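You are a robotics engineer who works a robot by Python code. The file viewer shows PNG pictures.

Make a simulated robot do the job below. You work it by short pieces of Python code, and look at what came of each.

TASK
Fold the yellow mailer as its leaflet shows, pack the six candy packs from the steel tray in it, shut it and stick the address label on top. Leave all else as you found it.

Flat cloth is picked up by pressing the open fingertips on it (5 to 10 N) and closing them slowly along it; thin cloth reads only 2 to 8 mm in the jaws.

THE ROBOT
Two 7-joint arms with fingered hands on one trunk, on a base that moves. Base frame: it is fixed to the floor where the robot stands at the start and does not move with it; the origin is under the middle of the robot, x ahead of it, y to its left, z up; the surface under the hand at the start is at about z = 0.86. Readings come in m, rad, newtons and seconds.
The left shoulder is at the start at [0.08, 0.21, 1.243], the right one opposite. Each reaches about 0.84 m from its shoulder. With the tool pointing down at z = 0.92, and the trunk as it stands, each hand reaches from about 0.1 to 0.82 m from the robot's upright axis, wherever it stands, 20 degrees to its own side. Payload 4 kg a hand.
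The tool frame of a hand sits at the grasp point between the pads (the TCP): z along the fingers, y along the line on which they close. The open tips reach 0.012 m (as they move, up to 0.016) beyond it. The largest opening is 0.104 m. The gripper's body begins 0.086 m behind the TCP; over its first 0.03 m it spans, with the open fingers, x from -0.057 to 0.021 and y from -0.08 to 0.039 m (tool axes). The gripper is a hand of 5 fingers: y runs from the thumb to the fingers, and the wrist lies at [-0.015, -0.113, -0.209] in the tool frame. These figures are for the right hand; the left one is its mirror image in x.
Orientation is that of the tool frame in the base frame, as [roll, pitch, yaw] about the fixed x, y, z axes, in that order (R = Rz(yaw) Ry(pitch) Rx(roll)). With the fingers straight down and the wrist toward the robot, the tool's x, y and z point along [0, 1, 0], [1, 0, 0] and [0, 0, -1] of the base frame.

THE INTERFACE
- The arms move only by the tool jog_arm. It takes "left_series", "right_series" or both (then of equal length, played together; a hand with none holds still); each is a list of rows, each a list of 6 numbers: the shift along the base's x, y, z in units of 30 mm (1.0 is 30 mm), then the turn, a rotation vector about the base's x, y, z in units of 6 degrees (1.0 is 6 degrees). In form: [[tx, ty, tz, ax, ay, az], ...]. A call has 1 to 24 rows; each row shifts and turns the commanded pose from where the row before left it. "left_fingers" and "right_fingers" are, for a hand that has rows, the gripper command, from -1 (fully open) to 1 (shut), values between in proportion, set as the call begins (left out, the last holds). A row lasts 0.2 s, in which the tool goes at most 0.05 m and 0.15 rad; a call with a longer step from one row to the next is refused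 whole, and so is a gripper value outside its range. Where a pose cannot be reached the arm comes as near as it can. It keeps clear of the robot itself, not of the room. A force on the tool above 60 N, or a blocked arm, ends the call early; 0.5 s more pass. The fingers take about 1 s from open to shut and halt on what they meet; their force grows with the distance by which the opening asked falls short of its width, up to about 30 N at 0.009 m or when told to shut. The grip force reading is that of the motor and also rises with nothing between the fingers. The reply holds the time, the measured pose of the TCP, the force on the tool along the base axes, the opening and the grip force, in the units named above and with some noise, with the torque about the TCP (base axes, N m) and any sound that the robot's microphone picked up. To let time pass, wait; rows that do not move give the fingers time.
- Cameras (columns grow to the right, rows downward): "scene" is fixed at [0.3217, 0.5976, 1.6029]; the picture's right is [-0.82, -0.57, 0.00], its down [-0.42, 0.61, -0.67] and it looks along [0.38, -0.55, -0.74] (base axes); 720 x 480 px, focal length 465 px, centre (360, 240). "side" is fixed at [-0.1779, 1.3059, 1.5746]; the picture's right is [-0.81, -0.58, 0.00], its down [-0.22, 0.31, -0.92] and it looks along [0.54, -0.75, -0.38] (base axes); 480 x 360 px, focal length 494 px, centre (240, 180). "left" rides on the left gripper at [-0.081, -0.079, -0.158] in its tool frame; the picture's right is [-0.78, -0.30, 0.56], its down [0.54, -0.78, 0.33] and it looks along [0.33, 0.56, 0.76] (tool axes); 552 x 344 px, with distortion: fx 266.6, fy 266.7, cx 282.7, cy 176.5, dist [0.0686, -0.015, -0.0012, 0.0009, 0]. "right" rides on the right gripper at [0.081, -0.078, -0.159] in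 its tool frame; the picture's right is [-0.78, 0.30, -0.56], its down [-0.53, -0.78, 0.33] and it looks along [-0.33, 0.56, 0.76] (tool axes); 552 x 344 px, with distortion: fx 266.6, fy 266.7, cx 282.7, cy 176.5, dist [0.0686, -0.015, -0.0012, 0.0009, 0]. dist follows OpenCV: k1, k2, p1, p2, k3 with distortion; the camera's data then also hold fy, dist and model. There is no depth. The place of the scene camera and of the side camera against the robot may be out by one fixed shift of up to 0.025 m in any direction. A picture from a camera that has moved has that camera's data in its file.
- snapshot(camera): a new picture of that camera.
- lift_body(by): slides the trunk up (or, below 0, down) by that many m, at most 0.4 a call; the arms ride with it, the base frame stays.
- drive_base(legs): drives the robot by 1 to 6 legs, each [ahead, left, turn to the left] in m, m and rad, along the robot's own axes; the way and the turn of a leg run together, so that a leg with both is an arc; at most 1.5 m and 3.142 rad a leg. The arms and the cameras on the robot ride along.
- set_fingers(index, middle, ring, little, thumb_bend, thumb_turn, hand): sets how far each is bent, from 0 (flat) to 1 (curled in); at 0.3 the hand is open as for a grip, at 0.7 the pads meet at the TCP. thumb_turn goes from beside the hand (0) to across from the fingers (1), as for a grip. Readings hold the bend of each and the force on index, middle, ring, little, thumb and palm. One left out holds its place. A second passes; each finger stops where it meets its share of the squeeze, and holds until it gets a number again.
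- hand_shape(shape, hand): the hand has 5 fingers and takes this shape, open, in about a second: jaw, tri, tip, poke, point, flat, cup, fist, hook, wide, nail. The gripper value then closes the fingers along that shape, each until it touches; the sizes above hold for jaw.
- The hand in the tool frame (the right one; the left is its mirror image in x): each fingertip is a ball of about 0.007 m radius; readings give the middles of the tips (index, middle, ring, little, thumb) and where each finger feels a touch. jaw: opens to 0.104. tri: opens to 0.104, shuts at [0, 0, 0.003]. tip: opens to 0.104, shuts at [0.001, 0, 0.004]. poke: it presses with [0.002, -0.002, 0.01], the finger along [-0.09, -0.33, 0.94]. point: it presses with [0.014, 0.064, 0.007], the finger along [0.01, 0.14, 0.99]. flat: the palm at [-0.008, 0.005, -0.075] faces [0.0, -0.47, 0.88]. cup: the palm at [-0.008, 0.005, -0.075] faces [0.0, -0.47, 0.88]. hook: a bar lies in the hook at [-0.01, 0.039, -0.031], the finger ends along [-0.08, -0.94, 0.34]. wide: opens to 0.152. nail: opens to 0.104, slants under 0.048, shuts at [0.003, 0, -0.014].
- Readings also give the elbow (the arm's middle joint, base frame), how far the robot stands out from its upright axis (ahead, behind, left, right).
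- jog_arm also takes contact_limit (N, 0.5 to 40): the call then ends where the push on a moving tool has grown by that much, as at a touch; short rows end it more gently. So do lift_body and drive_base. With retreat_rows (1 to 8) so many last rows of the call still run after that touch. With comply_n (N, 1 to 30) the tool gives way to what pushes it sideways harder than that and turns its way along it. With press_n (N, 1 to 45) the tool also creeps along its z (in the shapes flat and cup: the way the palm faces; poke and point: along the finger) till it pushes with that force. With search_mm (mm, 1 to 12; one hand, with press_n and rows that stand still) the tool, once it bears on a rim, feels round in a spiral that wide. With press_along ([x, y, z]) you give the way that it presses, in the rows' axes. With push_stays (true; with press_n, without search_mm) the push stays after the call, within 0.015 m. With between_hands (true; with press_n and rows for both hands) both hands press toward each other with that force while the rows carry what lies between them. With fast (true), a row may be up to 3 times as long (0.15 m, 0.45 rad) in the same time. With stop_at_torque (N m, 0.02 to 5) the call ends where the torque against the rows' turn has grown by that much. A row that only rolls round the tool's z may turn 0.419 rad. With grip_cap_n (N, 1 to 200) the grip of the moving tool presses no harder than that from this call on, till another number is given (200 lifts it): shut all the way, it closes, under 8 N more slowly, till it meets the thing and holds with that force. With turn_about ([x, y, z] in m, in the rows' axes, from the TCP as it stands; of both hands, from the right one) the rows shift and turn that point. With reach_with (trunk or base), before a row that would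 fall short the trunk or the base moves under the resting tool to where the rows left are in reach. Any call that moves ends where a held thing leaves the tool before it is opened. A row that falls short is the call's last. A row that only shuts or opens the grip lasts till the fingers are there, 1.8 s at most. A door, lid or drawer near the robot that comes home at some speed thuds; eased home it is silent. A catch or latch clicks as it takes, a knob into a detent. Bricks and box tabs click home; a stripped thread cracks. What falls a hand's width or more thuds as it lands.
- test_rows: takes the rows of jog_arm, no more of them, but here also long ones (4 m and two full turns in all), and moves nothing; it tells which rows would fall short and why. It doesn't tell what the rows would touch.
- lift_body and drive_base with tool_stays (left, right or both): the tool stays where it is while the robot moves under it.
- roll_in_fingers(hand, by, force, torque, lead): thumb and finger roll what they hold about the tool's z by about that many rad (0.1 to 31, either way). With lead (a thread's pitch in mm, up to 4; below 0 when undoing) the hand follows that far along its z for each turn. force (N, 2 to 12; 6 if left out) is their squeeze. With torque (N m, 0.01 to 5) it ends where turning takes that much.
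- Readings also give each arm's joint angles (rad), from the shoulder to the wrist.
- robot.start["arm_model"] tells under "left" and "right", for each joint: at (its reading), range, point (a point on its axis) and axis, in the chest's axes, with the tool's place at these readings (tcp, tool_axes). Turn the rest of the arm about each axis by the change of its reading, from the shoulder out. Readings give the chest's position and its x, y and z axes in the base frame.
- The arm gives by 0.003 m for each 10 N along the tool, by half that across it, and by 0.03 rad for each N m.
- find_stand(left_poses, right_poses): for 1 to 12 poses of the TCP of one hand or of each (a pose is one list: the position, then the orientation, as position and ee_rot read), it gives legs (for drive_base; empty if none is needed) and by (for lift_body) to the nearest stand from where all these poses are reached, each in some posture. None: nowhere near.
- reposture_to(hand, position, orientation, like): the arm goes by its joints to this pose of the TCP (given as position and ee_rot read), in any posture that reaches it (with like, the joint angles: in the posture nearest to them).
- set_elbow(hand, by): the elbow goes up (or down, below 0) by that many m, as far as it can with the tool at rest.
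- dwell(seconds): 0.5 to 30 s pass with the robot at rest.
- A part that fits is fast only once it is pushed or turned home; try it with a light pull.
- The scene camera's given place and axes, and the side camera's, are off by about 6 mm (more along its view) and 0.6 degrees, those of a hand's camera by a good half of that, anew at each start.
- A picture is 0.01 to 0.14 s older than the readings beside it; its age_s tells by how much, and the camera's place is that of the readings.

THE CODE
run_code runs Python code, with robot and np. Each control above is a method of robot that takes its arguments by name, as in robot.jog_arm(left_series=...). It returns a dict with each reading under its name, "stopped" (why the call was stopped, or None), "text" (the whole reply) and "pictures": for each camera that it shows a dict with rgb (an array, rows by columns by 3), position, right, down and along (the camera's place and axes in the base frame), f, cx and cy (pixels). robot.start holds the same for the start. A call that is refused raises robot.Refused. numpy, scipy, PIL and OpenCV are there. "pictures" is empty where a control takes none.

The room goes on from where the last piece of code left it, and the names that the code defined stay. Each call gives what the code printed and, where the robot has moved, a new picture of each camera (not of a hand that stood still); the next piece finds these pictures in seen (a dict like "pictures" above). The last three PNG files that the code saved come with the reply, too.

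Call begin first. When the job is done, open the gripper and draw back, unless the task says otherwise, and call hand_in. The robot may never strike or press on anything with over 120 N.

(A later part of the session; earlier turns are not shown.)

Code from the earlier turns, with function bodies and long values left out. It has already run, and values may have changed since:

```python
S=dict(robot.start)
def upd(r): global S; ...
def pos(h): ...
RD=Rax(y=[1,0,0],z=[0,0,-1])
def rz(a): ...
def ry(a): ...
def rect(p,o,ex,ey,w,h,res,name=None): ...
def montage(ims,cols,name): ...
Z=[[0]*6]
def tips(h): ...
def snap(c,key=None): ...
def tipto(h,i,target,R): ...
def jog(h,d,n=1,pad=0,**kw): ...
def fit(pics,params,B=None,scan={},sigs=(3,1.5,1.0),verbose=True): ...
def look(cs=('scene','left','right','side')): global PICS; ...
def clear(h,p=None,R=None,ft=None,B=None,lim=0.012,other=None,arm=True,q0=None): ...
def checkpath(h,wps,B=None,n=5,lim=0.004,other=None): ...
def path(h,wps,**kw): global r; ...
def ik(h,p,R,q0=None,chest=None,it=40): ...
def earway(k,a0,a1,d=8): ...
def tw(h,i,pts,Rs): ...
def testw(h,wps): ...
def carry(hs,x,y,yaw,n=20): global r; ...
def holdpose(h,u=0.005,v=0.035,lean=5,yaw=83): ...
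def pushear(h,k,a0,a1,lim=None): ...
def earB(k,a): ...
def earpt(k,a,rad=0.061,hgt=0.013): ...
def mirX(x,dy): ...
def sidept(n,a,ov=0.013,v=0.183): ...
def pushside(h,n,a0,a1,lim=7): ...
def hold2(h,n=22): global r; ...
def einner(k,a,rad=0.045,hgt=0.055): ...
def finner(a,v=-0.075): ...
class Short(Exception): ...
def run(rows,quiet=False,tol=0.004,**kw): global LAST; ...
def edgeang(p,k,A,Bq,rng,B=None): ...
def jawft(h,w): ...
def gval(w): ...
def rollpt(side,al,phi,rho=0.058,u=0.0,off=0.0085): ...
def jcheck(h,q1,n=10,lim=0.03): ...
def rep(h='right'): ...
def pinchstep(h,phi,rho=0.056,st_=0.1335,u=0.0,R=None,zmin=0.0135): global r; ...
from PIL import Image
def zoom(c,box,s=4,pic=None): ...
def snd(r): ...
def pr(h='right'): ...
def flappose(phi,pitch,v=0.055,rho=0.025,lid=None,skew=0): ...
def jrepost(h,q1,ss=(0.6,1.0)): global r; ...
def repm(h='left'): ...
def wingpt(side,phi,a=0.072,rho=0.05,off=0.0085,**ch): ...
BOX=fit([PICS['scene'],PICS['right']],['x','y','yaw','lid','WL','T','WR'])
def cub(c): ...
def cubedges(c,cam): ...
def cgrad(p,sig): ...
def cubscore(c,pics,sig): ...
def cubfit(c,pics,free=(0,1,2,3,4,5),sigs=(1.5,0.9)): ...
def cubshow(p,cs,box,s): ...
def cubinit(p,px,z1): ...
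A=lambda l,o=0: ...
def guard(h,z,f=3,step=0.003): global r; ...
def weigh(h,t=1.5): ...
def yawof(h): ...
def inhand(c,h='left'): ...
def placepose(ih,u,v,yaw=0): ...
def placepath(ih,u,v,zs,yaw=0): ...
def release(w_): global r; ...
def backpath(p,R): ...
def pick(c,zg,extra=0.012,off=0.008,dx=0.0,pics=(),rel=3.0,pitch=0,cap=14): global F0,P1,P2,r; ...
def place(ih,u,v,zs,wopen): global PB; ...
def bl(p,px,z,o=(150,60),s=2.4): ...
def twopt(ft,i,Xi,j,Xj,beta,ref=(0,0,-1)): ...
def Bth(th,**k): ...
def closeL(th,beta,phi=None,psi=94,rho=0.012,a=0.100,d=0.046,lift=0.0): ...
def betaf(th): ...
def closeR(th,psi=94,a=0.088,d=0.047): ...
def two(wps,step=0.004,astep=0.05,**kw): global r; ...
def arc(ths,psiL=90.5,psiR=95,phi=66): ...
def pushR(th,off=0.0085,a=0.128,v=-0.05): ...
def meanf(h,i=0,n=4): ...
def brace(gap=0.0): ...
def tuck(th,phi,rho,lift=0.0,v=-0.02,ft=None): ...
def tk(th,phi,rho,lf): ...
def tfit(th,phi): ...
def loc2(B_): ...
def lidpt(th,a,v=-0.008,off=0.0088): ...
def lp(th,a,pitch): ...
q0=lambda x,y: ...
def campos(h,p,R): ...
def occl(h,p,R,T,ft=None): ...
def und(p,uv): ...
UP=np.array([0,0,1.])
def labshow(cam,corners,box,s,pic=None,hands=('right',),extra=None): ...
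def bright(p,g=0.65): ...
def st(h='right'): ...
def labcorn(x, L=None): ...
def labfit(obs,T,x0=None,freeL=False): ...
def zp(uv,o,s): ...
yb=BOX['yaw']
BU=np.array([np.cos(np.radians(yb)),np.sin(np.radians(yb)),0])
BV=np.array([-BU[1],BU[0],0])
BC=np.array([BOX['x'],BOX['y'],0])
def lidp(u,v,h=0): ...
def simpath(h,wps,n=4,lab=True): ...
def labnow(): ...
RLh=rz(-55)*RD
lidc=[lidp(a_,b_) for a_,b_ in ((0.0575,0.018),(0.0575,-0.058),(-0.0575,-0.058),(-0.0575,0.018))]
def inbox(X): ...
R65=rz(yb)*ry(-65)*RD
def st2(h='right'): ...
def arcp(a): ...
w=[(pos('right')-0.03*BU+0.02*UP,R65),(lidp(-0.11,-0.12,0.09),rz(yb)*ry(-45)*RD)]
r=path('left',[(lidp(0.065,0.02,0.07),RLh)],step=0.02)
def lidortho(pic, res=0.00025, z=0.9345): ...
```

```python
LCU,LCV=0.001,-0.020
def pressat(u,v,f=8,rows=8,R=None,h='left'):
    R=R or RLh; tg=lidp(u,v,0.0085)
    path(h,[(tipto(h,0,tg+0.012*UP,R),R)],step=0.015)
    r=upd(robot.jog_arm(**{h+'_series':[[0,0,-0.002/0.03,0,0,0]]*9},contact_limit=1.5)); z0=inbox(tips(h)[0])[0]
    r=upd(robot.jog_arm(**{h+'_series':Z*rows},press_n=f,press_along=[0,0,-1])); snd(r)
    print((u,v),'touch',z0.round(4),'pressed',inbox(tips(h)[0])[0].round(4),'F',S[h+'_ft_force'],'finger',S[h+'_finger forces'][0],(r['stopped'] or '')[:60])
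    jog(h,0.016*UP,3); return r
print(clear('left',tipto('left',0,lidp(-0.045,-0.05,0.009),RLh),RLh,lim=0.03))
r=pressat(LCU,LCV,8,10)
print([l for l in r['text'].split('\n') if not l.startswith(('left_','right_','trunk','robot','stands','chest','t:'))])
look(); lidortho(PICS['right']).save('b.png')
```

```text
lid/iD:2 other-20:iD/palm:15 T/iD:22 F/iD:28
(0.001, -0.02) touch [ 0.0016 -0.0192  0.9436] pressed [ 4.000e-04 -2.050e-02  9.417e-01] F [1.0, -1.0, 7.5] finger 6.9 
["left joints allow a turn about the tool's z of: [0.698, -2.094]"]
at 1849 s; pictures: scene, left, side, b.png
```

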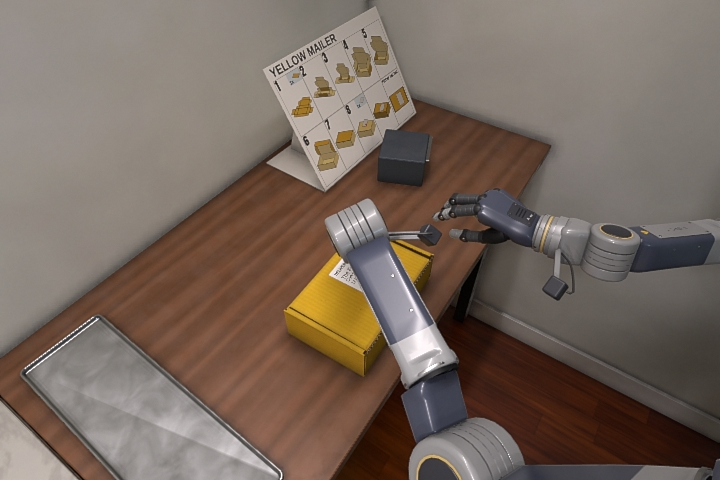

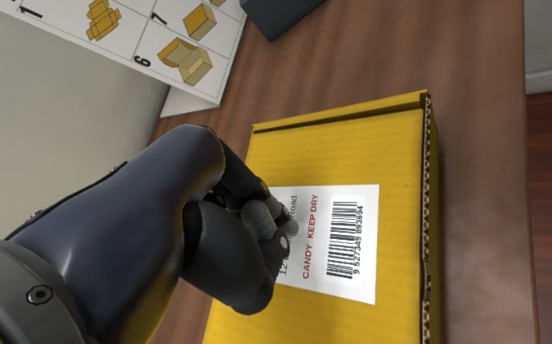

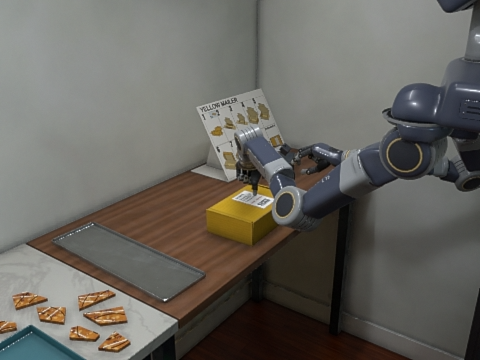

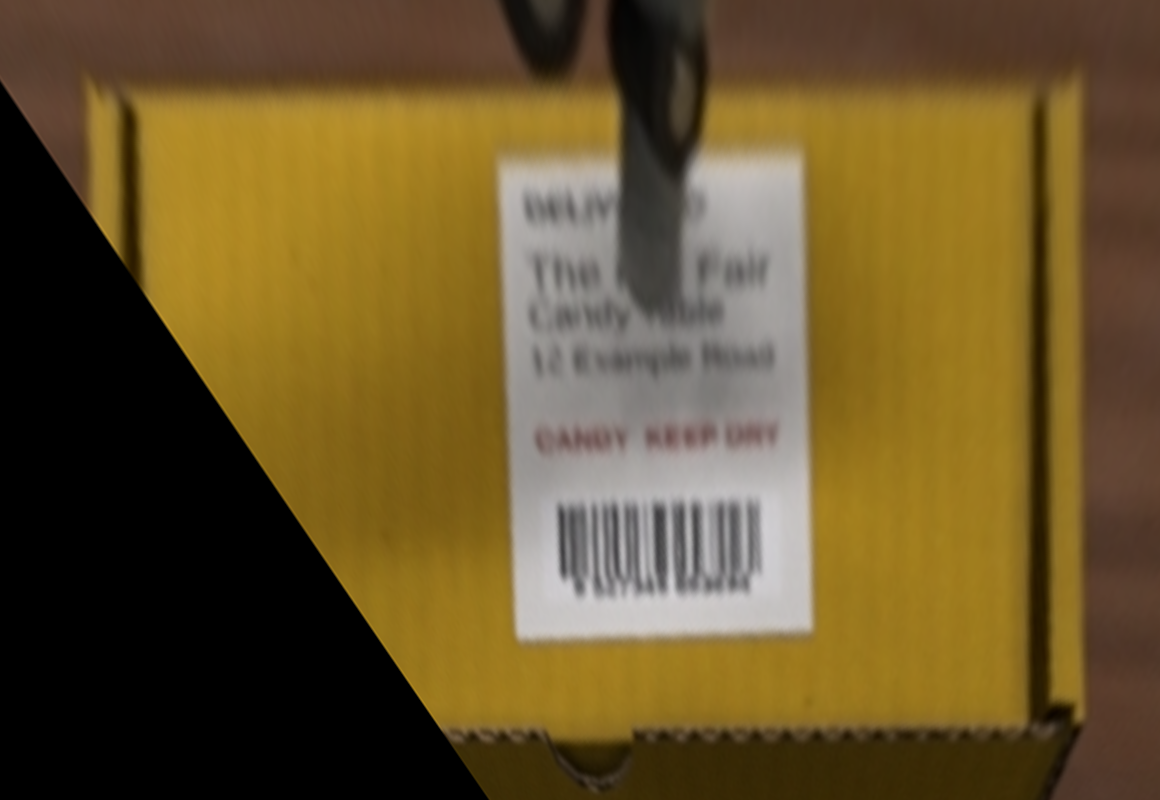

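```python
r=path('right',[(lidp(-0.11,-0.16,0.09),rz(yb)*ry(-45)*RD)],step=0.015)
for du,dv in [(0.023,0),(0.046,0),(0.046,0.027),(0.023,0.027),(0,0.027),(-0.023,0.027),(-0.046,0.027),(-0.046,0),(-0.023,0),(-0.046,-0.027),(-0.023,-0.027),(0,-0.027),(0.023,-0.027),(0.046,-0.027)]:
    r=pressat(round(LCU+du,3),round(LCV+dv+du*0.02,3),8,8)
    if r['stopped']: break
r=path('left',[(lidp(0.065,0.02,0.07),RLh)],step=0.02)
upd(robot.dwell(seconds=0.5)); look(); lidortho(PICS['left']).save('a.png'); lidortho(PICS['right']).save('b.png')
```

```text
(0.024, -0.02) touch [ 0.0255 -0.0181  0.9424] pressed [ 0.0258 -0.0191  0.9428] F [-0.2, -0.9, 8.1] finger 7.0 
(0.047, -0.019) touch [ 0.0476 -0.0199  0.9441] pressed [ 0.0472 -0.0199  0.9427] F [0.4, 0.5, 6.7] finger 8.0 
(0.047, 0.008) touch [0.0463 0.0079 0.9439] pressed [0.0482 0.0073 0.9432] F [1.4, 0.5, 9.1] finger 8.4 
(0.024, 0.007) touch [0.0229 0.0096 0.9431] pressed [0.0209 0.0103 0.9428] F [-0.5, 0.5, 7.7] finger 7.4 
(0.001, 0.007) touch [5.000e-04 6.000e-03 9.419e-01] pressed [8.000e-04 5.400e-03 9.412e-01] F [-0.8, 0.8, 9.9] finger 9.4 
(-0.022, 0.007) touch [-0.0217  0.0118  0.9431] pressed [-0.0227  0.0108  0.9417] F [-2.1, 0.1, 9.0] finger 9.2 
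(-0.045, 0.006) touch [-0.047   0.0072  0.9413] pressed [-0.0468  0.0071  0.9403] F [-2.0, -1.0, 8.0] finger 8.2 
(-0.045, -0.021) touch [-0.0431 -0.0196  0.9419] pressed [-0.0437 -0.0194  0.9414] F [-0.6, 1.9, 8.6] finger 9.1 
(-0.022, -0.02) touch [-0.021  -0.0201  0.9423] pressed [-0.0226 -0.0186  0.9418] F [-0.9, -0.5, 6.6] finger 6.5 
(-0.045, -0.048) touch [-0.0477 -0.0472  0.941 ] pressed [-0.0472 -0.0468  0.9404] F [-1.1, 0.2, 8.2] finger 8.4 
(-0.022, -0.047) touch [-0.0232 -0.0449  0.9417] pressed [-0.0226 -0.0493  0.9427] F [-2.3, 0.0, 8.9] finger 9.6 
(0.001, -0.047) touch [ 0.0019 -0.0485  0.9436] pressed [ 0.0024 -0.049   0.9424] F [0.7, -0.3, 9.5] finger 8.7 
(0.024, -0.047) touch [ 0.0258 -0.0477  0.9437] pressed [ 0.0255 -0.0487  0.9417] F [0.0, 0.2, 8.9] finger 8.9 
(0.047, -0.046) touch [ 0.0453 -0.0461  0.9436] pressed [ 0.0465 -0.0468  0.9433] F [-1.6, 0.2, 8.7] finger 8.5
at 1935 s; pictures: scene, right, left, side, a.png, b.png
```

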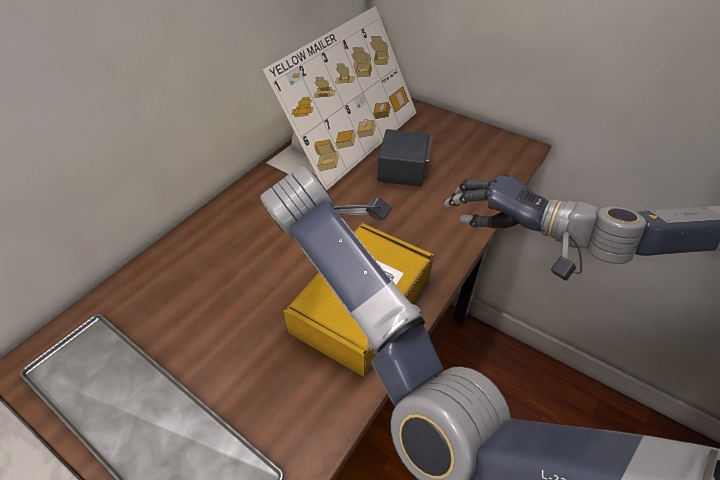

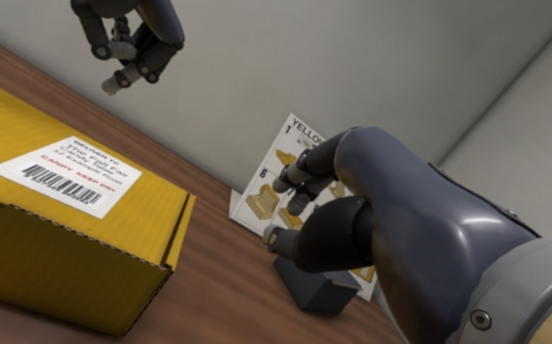

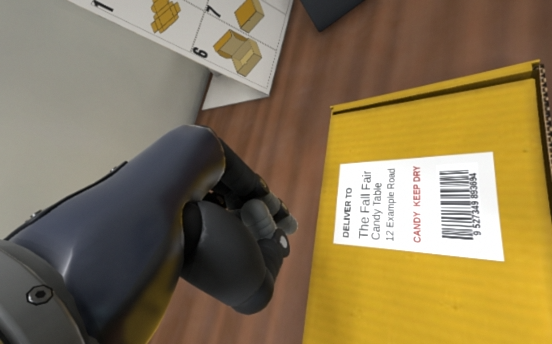

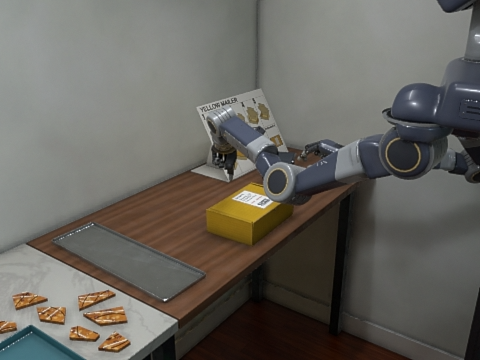

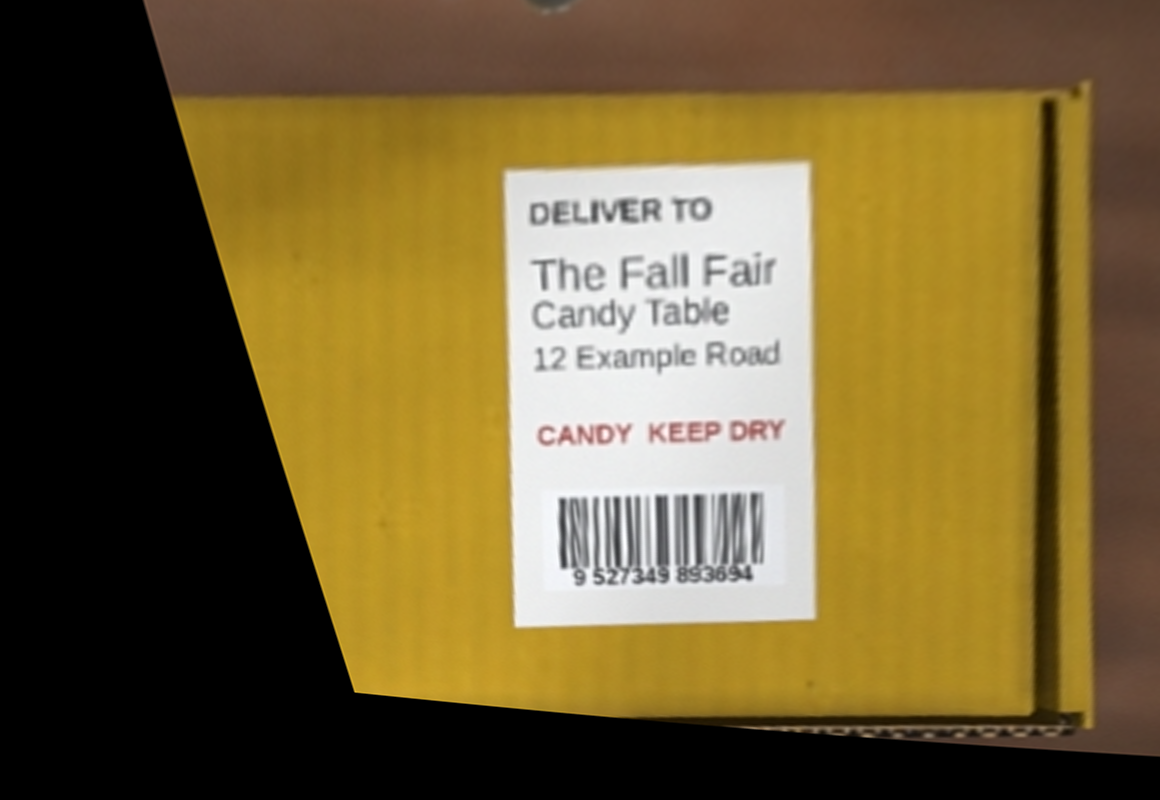

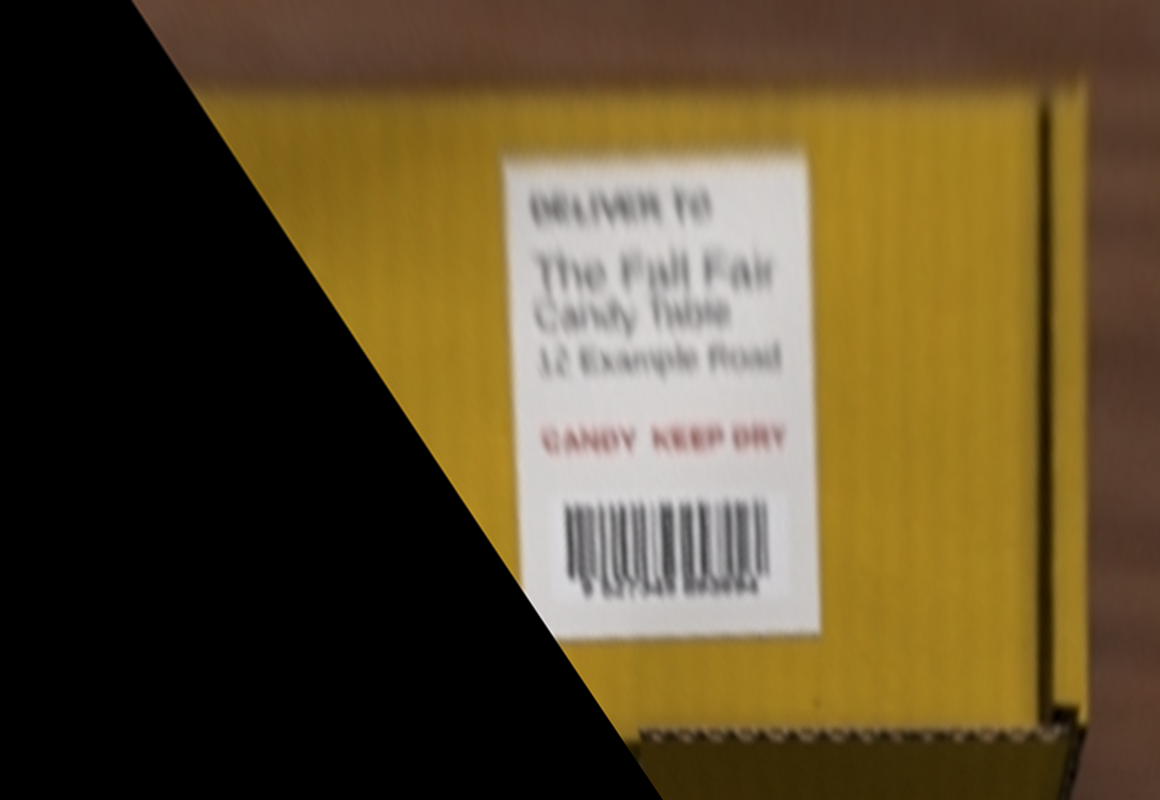

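```python
def stroke(u0,v0,u1,v1,f,n=8):
    tg=lidp(u0,v0,0.0085); path('left',[(tipto('left',0,tg+0.012*UP,RLh),RLh)],step=0.015)
    upd(robot.jog_arm(left_series=[[0,0,-0.002/0.03,0,0,0]]*10,contact_limit=1.2))
    upd(robot.jog_arm(left_series=Z*4,press_n=f,press_along=[0,0,-1])); print('start',inbox(tips('left')[0])[0].round(4),S['left_finger forces'][0])
    d=((u1-u0)*BU+(v1-v0)*BV)/n
    r=upd(robot.jog_arm(left_series=[np.r_[d/0.03,0,0,0].tolist()]*n,press_n=f,press_along=[0,0,-1])); snd(r)
    print('end',inbox(tips('left')[0])[0].round(4),S['left_finger forces'][0],S['left_ft_force'],r['stopped'])
    jog('left',0.016*UP,3)
before=PICS['right']
stroke(0.0,0.032,0.0,0.012,1.5,10)
after1=snap('right')
stroke(0.02,-0.02,0.008,-0.02,2.0,8)
after2=snap('right')
r=path('left',[(lidp(0.065,0.02,0.07),RLh)],step=0.02)
upd(robot.dwell(seconds=0.5)); look(); lidortho(PICS['left']).save('a.png')
montage([zoom(None,(0,110,200,290),4,pic=p_) for p_ in (before,PICS['right'])],2,'b.png')
```

```text
start [-0.0021  0.0321  0.941 ] 1.5
end [-0.0033  0.0145  0.9417] 3.6 [-1.2, 1.1, 3.7] None
start [ 0.0192 -0.0188  0.9427] 2.3
end [ 0.0107 -0.0225  0.9428] 1.4 [0.1, -1.0, 2.1] None
at 1953 s; pictures: scene, side, a.png, b.png
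```

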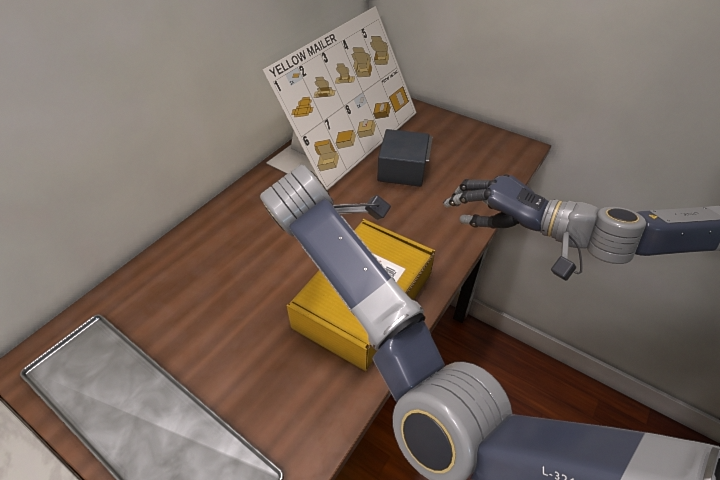

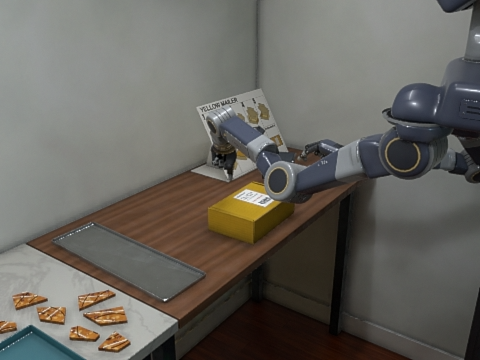

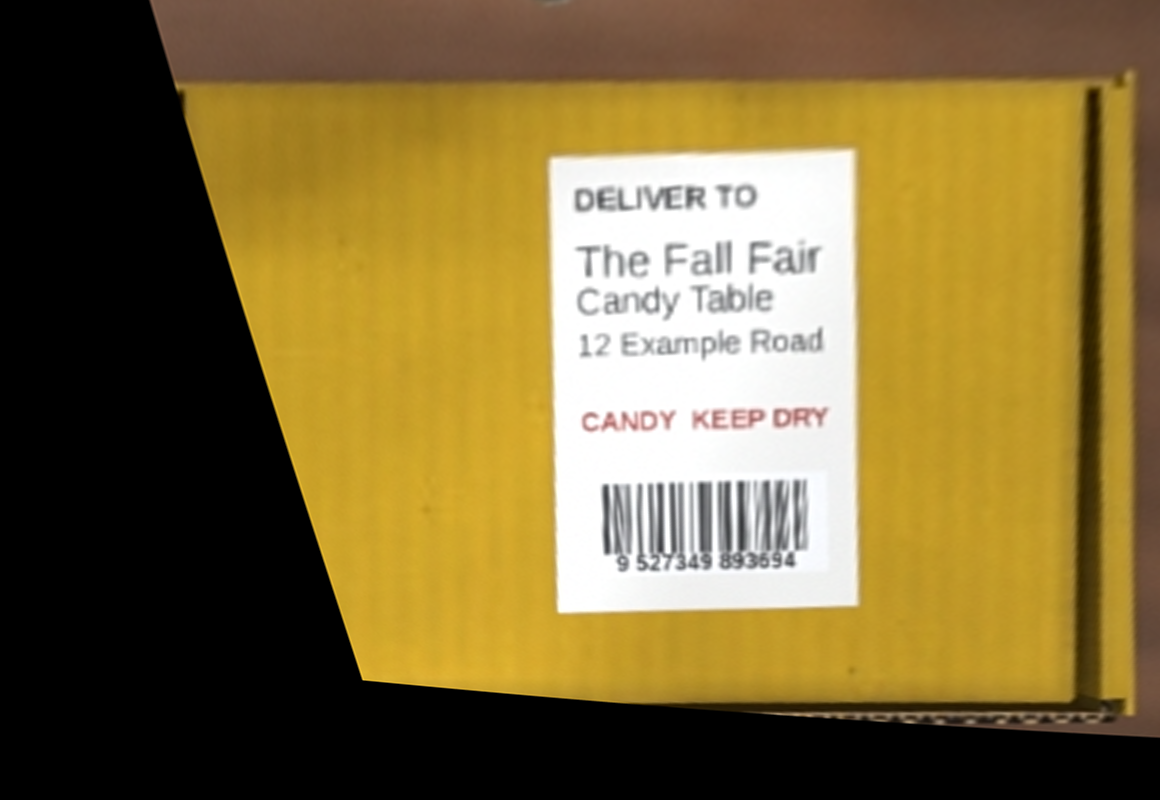

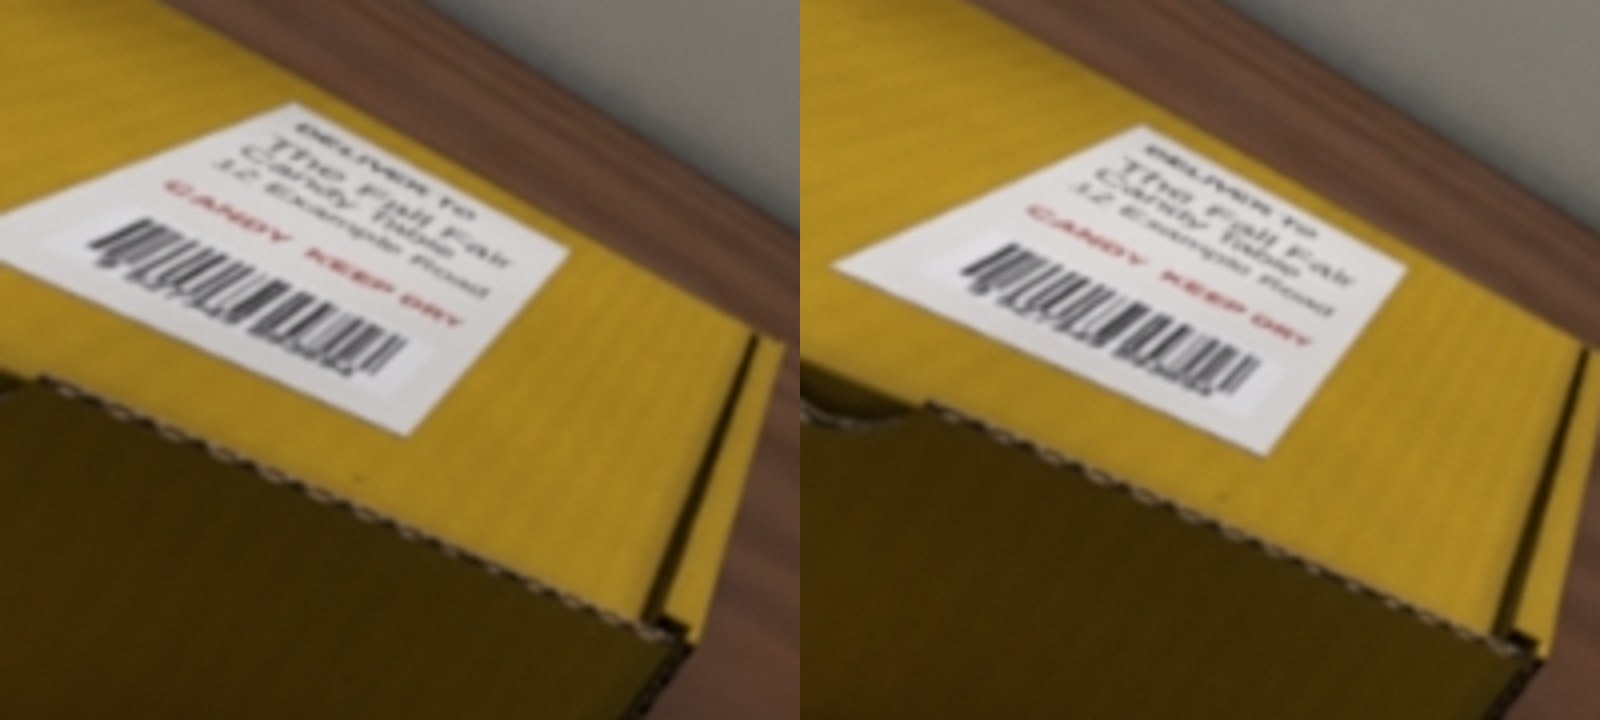

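```python
BOX=fit(PICS,['x','y','yaw'],B=dict(BOX,x=BOX['x']+0.003,y=BOX['y']-0.011))
yb=BOX['yaw']; BU=np.array([np.cos(np.radians(yb)),np.sin(np.radians(yb)),0]); BV=np.array([-BU[1],BU[0],0]); BC=np.array([BOX['x'],BOX['y'],0])
lidortho(PICS['left']).save('a.png')
upd(robot.hand_shape(shape='poke',hand='right'))
RF=rz(0)*ry(-15)*RD; tf=lidp(0,-0.1265-0.012,-0.018)
w=[(tipto('right',0,tf+0.08*UP-0.02*BV-0.02*BU,RF),RF),(tipto('right',0,tf-0.012*BV,RF),RF),(tipto('right',0,tf,RF),RF)]
oth=(tipto('left',0,lidp(0,0.005,0.009),RLh),RLh)
checkpath('right',w,lim=0.012,other=oth); testw('right',w); simpath('right',w,n=2,lab=False)
```

```text
Traceback (most recent call last):
  File "code23", line 61, in fit
    s=minimize(f,np.zeros(len(params)),method='Nelder-Mead',options=dict(initial_simplex=np.r_[np.zeros((1,len(params))),np.eye(len(params))*sig/1.5],xatol=0.05,fatol=0.02,maxfev=120*len(params)))
  File "code23", line 60, in <lambda>
    f=lambda d:-score(dict(B,**dict(zip(params,x0+d*un))),pics,sig)
                ~~~~~^^^^^^^^^^^^^^^^^^^^^^^^^^^^^^^^^^^^^^^^^^^^^^
  File "code23", line 42, in score
    gx,gy=gradmaps(p,sig); vis=~occluded(np.array(p['position']),X,Fm)
          ~~~~~~~~^^^^^^^
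  File "code23", line 30, in gradmaps
    a=np.asarray(p['rgb'],float); ch=(a[...,1]-a[...,2]); ym=(ch>0.45*a[...,1])&(a[...,1]>35)&(a[...,1]>0.62*a[...,0])
                 ~^^^^^^^
TypeError: string indices must be integers, not 'str'
at 1953 s; pictures: none, as the robot has not moved
```

```python
BOX=fit(list(PICS.values()),['x','y','yaw'],B=dict(BOX,x=BOX['x']+0.003,y=BOX['y']-0.011))
yb=BOX['yaw']; BU=np.array([np.cos(np.radians(yb)),np.sin(np.radians(yb)),0]); BV=np.array([-BU[1],BU[0],0]); BC=np.array([BOX['x'],BOX['y'],0])
lidortho(PICS['left']).save('a.png')
upd(robot.hand_shape(shape='poke',hand='right'))
RF=rz(0)*ry(-15)*RD; tf=lidp(0,-0.1265-0.012,-0.018)
w=[(tipto('right',0,tf+0.08*UP-0.02*BV-0.02*BU,RF),RF),(tipto('right',0,tf-0.012*BV,RF),RF),(tipto('right',0,tf,RF),RF)]
oth=(tipto('left',0,lidp(0,0.005,0.009),RLh),RLh)
checkpath('right',w,lim=0.012,other=oth); print('now'); checkpath('right',w,lim=0.004); testw('right',w); simpath('right',w,n=2,lab=False)
```

```text
fit {'x': 0.6078, 'y': 0.1775, 'yaw': 2.4} score 337.9
   right 1 1.0 SR/tM:-2 GR/tM:-2 IR/tM:4 eFR/tM:6 WR/tM:9 lid/tM:9
   right 2 0.2 SR/tM:-3 GR/tM:-3 IR/tM:2 eFR/tM:5 WR/tM:7 lid/tM:7
   right 2 0.4 SR/tM:-4 GR/tM:-4 IR/tM:-0 eFR/tM:3 WR/tM:5 lid/tM:5
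   right 2 0.6 GR/tM:-5 SR/tM:-5 IR/tM:-2 WR/tM:3 lid/tM:3 eFR/tM:3
   right 2 0.8 GR/tM:-5 SR/tM:-4 IR/tM:-4 WR/tM:1 lid/tM:1 eFR/tM:2
   right 2 1.0 GR/tM:-5 IR/tM:-5 SR/tM:-3 WR/tM:-1 lid/tM:-1 eFR/tM:3 eBR/iD:10
now
   right 1 1.0 SR/tM:-2 GR/tM:-2 IR/tM:4
   right 2 0.2 SR/tM:-3 GR/tM:-3 IR/tM:2
   right 2 0.4 SR/tM:-4 GR/tM:-4 IR/tM:-0 eFR/tM:3
   right 2 0.6 GR/tM:-5 SR/tM:-5 IR/tM:-2 WR/tM:3 lid/tM:3 eFR/tM:3
   right 2 0.8 GR/tM:-5 SR/tM:-4 IR/tM:-4 WR/tM:1 lid/tM:1 eFR/tM:2
   right 2 1.0 GR/tM:-5 IR/tM:-5 SR/tM:-3 WR/tM:-1 lid/tM:-1 eFR/tM:3
every row is in reach
0 0.5 [ 1.17  0.87 -1.75  1.98 -0.09 -0.95  1.07] 0.0 el [ 0.15 -0.22  1.08] low 
0 1.0 [ 0.9   1.08 -1.53  1.73  0.39 -1.07  0.95] 0.0 el [ 0.23 -0.22  1.13] low 
1 0.5 [ 0.88  1.01 -1.58  1.63  0.3  -0.98  0.97] 0.0 el [ 0.23 -0.21  1.11] low 
1 1.0 [ 0.84  0.94 -1.61  1.52  0.22 -0.89  1.  ] 0.0 el [ 0.23 -0.2   1.1 ] low 
2 0.5 [ 0.82  0.94 -1.6   1.52  0.21 -0.9   1.01] 0.0 el [ 0.23 -0.19  1.1 ] low 
2 1.0 [ 0.81  0.94 -1.6   1.52  0.2  -0.91  1.02] 0.0 el [ 0.23 -0.19  1.1 ] low
at 1955 s; pictures: scene, right, side, a.png
```

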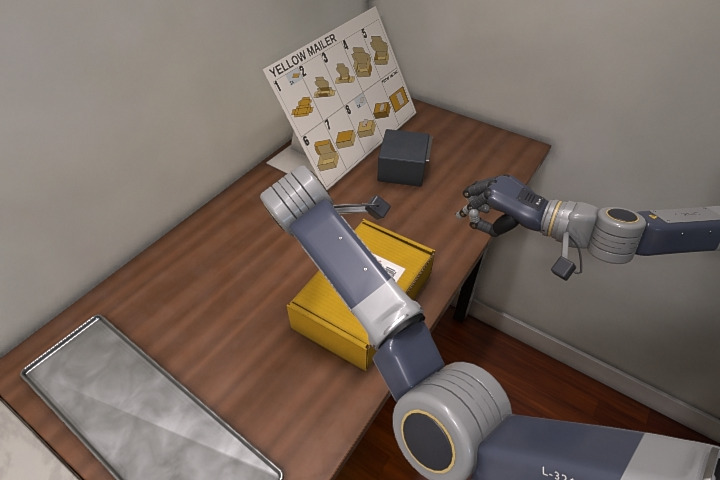

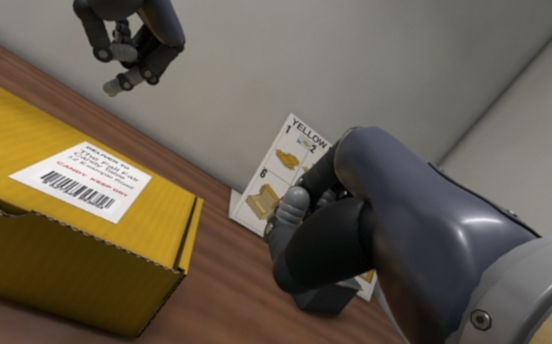

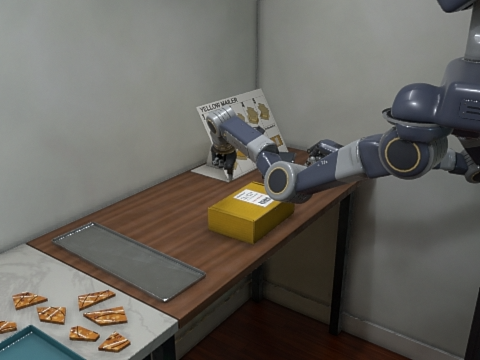

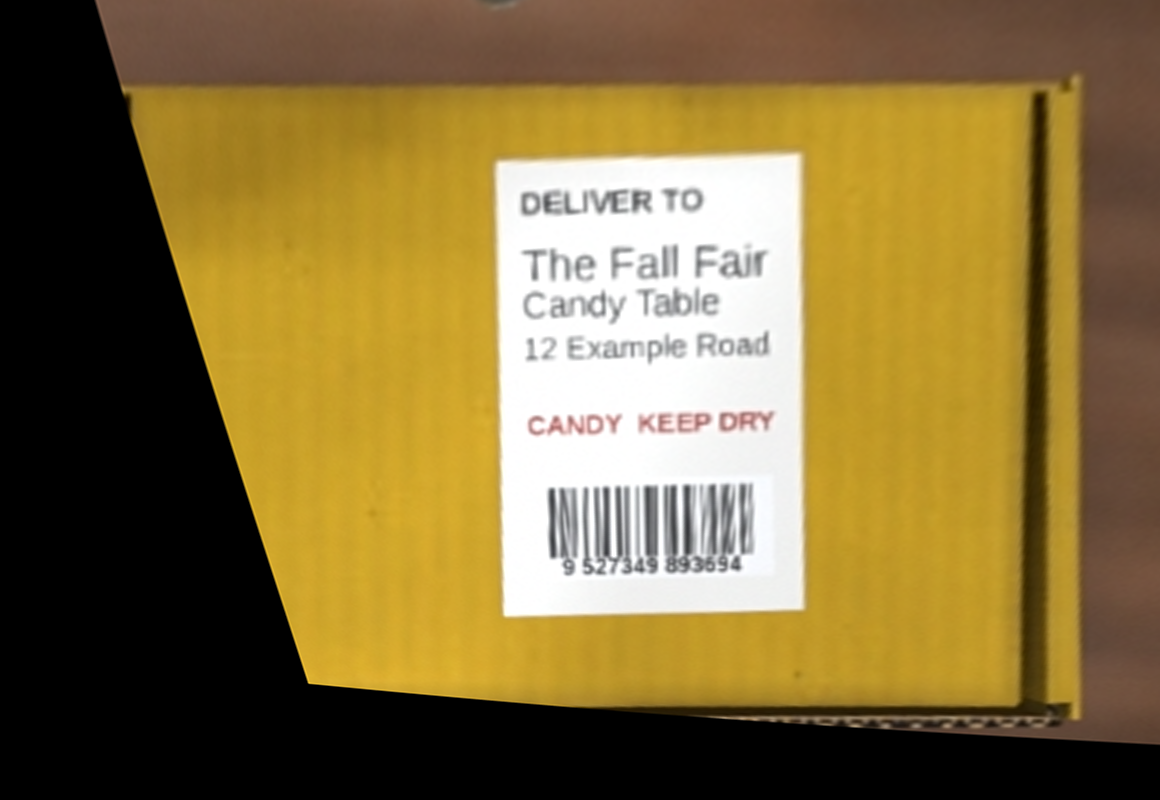

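```python
tf=lidp(0,-0.1255-0.0085,-0.012)
for yw in (20,35,50,65):
    for pch in (0,15,30):
        RF=rz(yw)*ry(-pch)*RD; p_=tipto('right',0,tf,RF); print(yw,pch,clear('right',p_,RF,lim=0.014,other=oth),clear.q.round(2))
```

```text
20 0 GR/iM:-2 SR/iM:-2 IR/iM:4 eFR/iD:7 eBR/iD:7 WR/tM:9 lid/tM:9 [ 0.69  1.41 -1.87  1.32  1.15 -0.65  0.53]
20 15 SR/iM:-0 GR/iM:-0 IR/tM:2 eFR/tM:6 WR/tM:6 lid/tM:6 eBR/iD:7 [ 0.83  1.32 -1.94  1.47  0.56 -0.43  0.98]
20 30 GR/tM:-5 SR/tM:-5 IR/tM:-2 eFR/tM:-0 WR/tM:3 lid/tM:3 eBR/iD:7 [ 1.02  1.02 -1.86  1.5  -0.11 -0.31  1.23]
35 0 SR/iM:-3 GR/iM:-3 IR/iM:3 eBR/iD:7 eFR/iD:7 WR/iM:8 lid/iM:8 [ 0.62  1.58 -2.13  1.23  1.87 -0.41 -0.12]
35 15 SR/iM:-1 GR/iM:-1 IR/iM:5 eFR/iD:7 eBR/iD:7 WR/iM:10 lid/iM:10 [ 0.71  1.58 -2.27  1.35  0.56  0.03  1.18]
35 30 SR/tM:-1 GR/tM:-1 eFR/tM:4 IR/tM:5 eBR/iD:7 WR/tM:10 lid/tM:10 [ 0.98  1.17 -1.94  1.36 -0.14  0.08  1.34]
50 0 SR/iM:-4 GR/iM:-4 IR/iM:2 WR/iM:6 lid/iM:6 eBR/iD:7 eFR/iD:7 j3:-2.51 [ 0.44  1.73 -2.51  1.09 -0.02  0.45  1.89]
50 15 SR/iM:-1 GR/iM:-1 IR/iM:5 eFR/iD:7 eBR/iD:7 WR/iM:10 lid/iM:10 [ 0.65  1.59 -2.34  1.16  0.28  0.39  1.36]
50 30 GR/iD:2 SR/iD:2 eFR/iD:7 eBR/iD:7 IR/iM:8 WR/iD:13 lid/iD:13 [ 0.91  1.2  -1.9   1.13 -0.26  0.49  1.38]
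65 0 SR/iM:-5 GR/iM:-5 IR/iM:1 WR/iM:6 lid/iM:6 eFR/iD:7 eBR/iD:7 [ 0.45  1.65 -2.42  0.92 -0.11  0.72  1.7 ]
65 15 SR/iM:-1 GR/iM:-1 IR/iM:5 eFR/iD:7 eBR/iD:7 WR/iM:10 lid/iM:10 [ 0.61  1.51 -2.26  0.92  0.02  0.75  1.4 ]
65 30 GR/iD:2 SR/iD:2 eFR/iD:7 eBR/iD:7 IR/iD:9 WR/iD:13 lid/iD:13 [ 0.77  1.2  -1.81  0.83 -0.33  0.9   1.34]
at 1955 s; pictures: none, as the robot has not moved
```

```python
RF=rz(5)*ry(-5)*RD; tf=lidp(0,-0.097,0.0085)
w=[(tipto('right',0,tf+0.06*UP-0.03*BV-0.02*BU,RF),RF),(tipto('right',0,tf+0.012*UP,RF),RF)]
print('vs left now:'); checkpath('right',w,lim=0.01); print('vs left stroking:',clear('right',tipto('right',0,tf,RF),RF,lim=0.02,other=oth)); testw('right',w)
```

```text
vs left now:
vs left stroking: other-20:cam/cam:-23 lid/iD:1 WR/iD:10 IR/iD:13 GR/iD:13 SR/iD:19
every row is in reach
at 1955 s; pictures: scene, side
```

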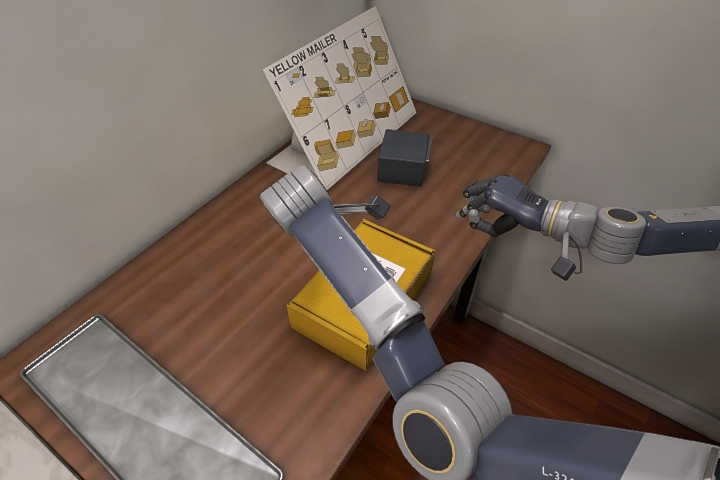

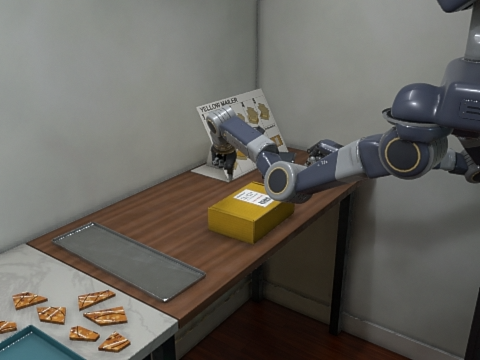

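```python
oth=(tipto('left',0,lidp(0.01,0.008,0.009),RLh),RLh); tf=lidp(-0.01,-0.097,0.0085)
for yw in (0,15,30):
    for pch in (20,30,40):
        RF=rz(yw)*ry(-pch)*RD; p_=tipto('right',0,tf,RF); print(yw,pch,clear('right',p_,RF,lim=0.022,other=oth),clear.q.round(2))
```

```text
0 20 other-20:cam/cam:-1 lid/iD:1 WR/iD:10 GR/iD:13 IR/iD:13 SR/iD:19 eFR/iD:21 [ 0.74  0.77 -1.47  1.62 -0.01 -1.02  0.99]
0 30 lid/iD:1 WR/iD:10 GR/iD:13 IR/iD:13 SR/iD:19 eFR/iD:21 [ 0.84  0.63 -1.54  1.64 -0.33 -0.87  1.09]
0 40 lid/iD:1 WR/iD:10 GR/iD:13 IR/iD:13 SR/iD:19 F/tP:21 eFR/iD:21 [ 0.96  0.45 -1.58  1.61 -0.72 -0.68  1.23]
15 20 lid/iD:1 WR/iD:10 GR/iD:13 IR/iD:13 SR/iD:19 eFR/iD:21 [ 0.86  1.06 -1.73  1.61  0.27 -0.69  0.99]
15 30 lid/iD:1 WR/iD:10 GR/iD:13 IR/iD:13 SR/iD:19 eFR/iD:21 [ 0.97  0.9  -1.76  1.63 -0.1  -0.57  1.12]
15 40 lid/iD:1 WR/iD:10 GR/iD:13 IR/iD:13 SR/iD:19 F/tP:20 eFR/iD:21 [ 1.09  0.7  -1.76  1.59 -0.54 -0.4   1.29]
30 20 lid/iD:1 WR/iD:10 GR/iD:13 IR/iD:13 SR/iD:19 eFR/iD:21 [ 0.82  1.39 -2.01  1.52  0.43 -0.26  1.08]
30 30 lid/iD:1 WR/iD:10 GR/iD:13 IR/iD:13 SR/iD:19 eFR/iD:21 [ 0.96  1.15 -1.91  1.53 -0.02 -0.19  1.23]
30 40 lid/iD:1 WR/iD:10 GR/iD:13 IR/iD:13 SR/iD:19 F/tP:20 eFR/iD:21 [ 1.09  0.87 -1.79  1.49 -0.5  -0.04  1.38]
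at 1955 s; pictures: none, as the robot has not moved
```

```python
RF=rz(15)*ry(-30)*RD
w=[(tipto('right',0,tf+0.06*UP-0.03*BV-0.03*BU,RF),RF),(tipto('right',0,tf+0.012*UP,RF),RF)]
checkpath('right',w,lim=0.01); testw('right',w)
r=path('right',w,step=0.02,contact_limit=4); print(r['stopped'])
upd(robot.jog_arm(right_series=[[0,0,-0.002/0.03,0,0,0]]*10,contact_limit=1.5))
r=upd(robot.jog_arm(right_series=Z*8,press_n=7,press_along=[0,0,-1],push_stays=True)); st2('right')
stroke(0.01,0.031,0.01,0.011,1.8,10); st2('right')
r=path('left',[(lidp(0.065,0.03,0.07),RLh)],step=0.02)
upd(robot.dwell(seconds=0.5)); look(); lidortho(PICS['left']).save('a.png')
```

```text
every row is in reach
None
right [-0.015  -0.0999  0.9396] F [-0.79 -0.43  5.96] M [0.03, -0.02, 0.0] ff [5.6, 0.0, 0.0, 0.0, 0.0, 0.0] [[0.0027, -0.0025, 0.0067], None, None, None, None] 
start [0.0103 0.035  0.9427] 0.0
end [0.0111 0.0107 0.9413] 4.3 [-1.3, 1.2, 4.3] None
right [-0.0167 -0.1006  0.9396] F [ 0.65 -0.11  6.95] M [0.0, -0.01, -0.03] ff [7.3, 0.1, 0.0, 0.0, 0.0, 0.1] [[0.0022, 0.0014, 0.0081], None, None, None, None]
at 1976 s; pictures: scene, right, left, side, a.png
```

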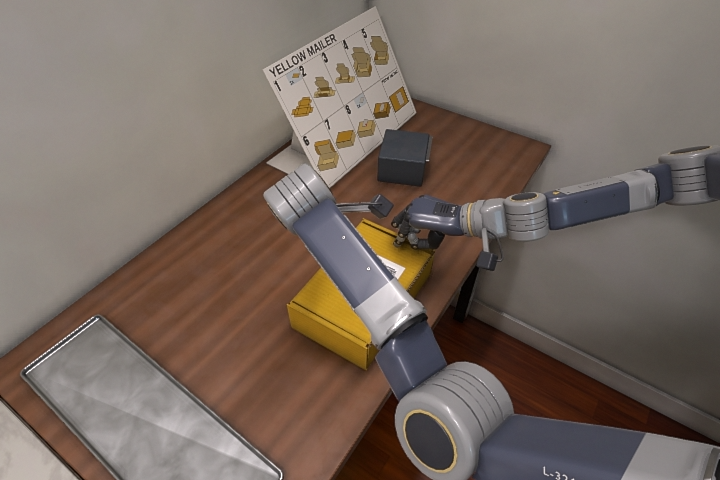

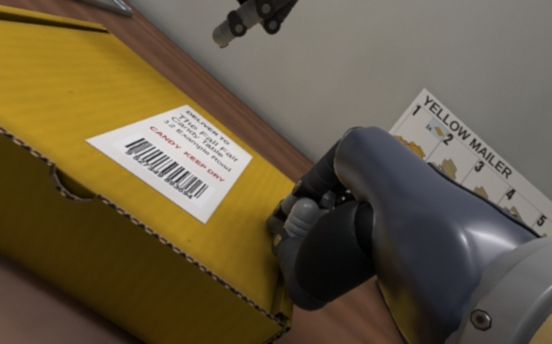

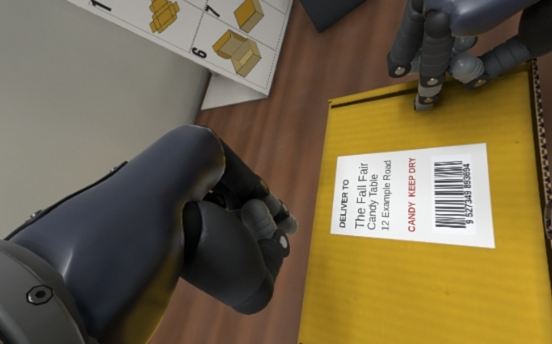

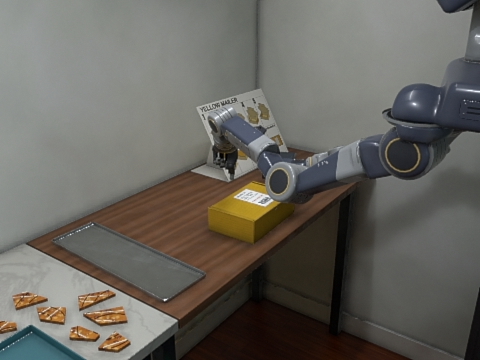

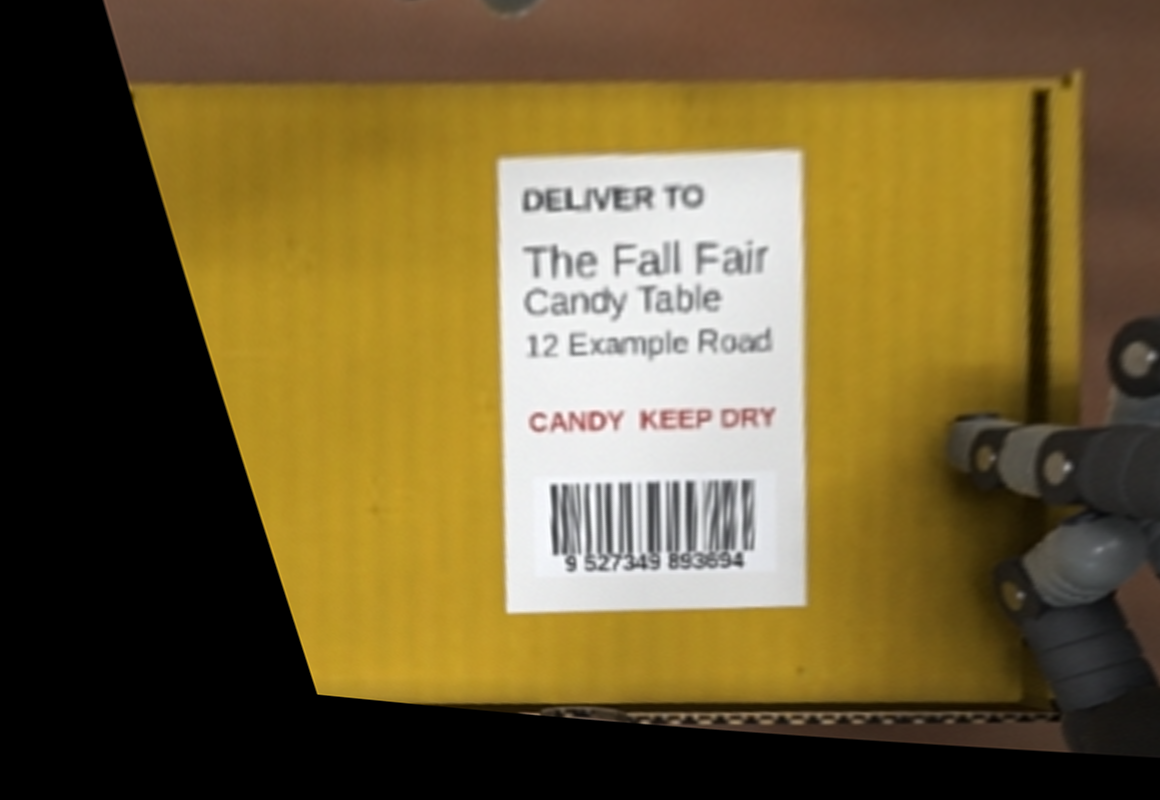

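```python
for v in (0.007,-0.018,-0.04):
    msgs=[clear('left',tipto('left',0,lidp(u,v,0.009),RLh),RLh,lim=0.0005) for u in (0.05,0.0,-0.047)]
    print(v,msgs)
    if any('other' in m or 'IK' in m for m in msgs): print('skip'); continue
    stroke(0.05,v,-0.047,v,5,20)
r=path('left',[(lidp(0.03,0.05,0.09),RLh)],step=0.02)
r=jog('right',0.03*UP,4)
upd(robot.dwell(seconds=0.5)); look(); lidortho(PICS['left']).save('a.png')
```

```text
0.007 ['', '', '']
start [0.0498 0.0079 0.9435] 4.9
end [-0.0438  0.0076  0.9413] 5.2 [2.1, -0.2, 4.9] None
-0.018 ['', '', '']
start [ 0.0501 -0.019   0.9439] 3.9
end [-0.0448 -0.0191  0.9417] 3.7 [0.8, -0.2, 4.1] None
-0.04 ['', '', 'other-20:palm/palm:-15']
skip
at 2000 s; pictures: scene, right, left, side, a.png
```

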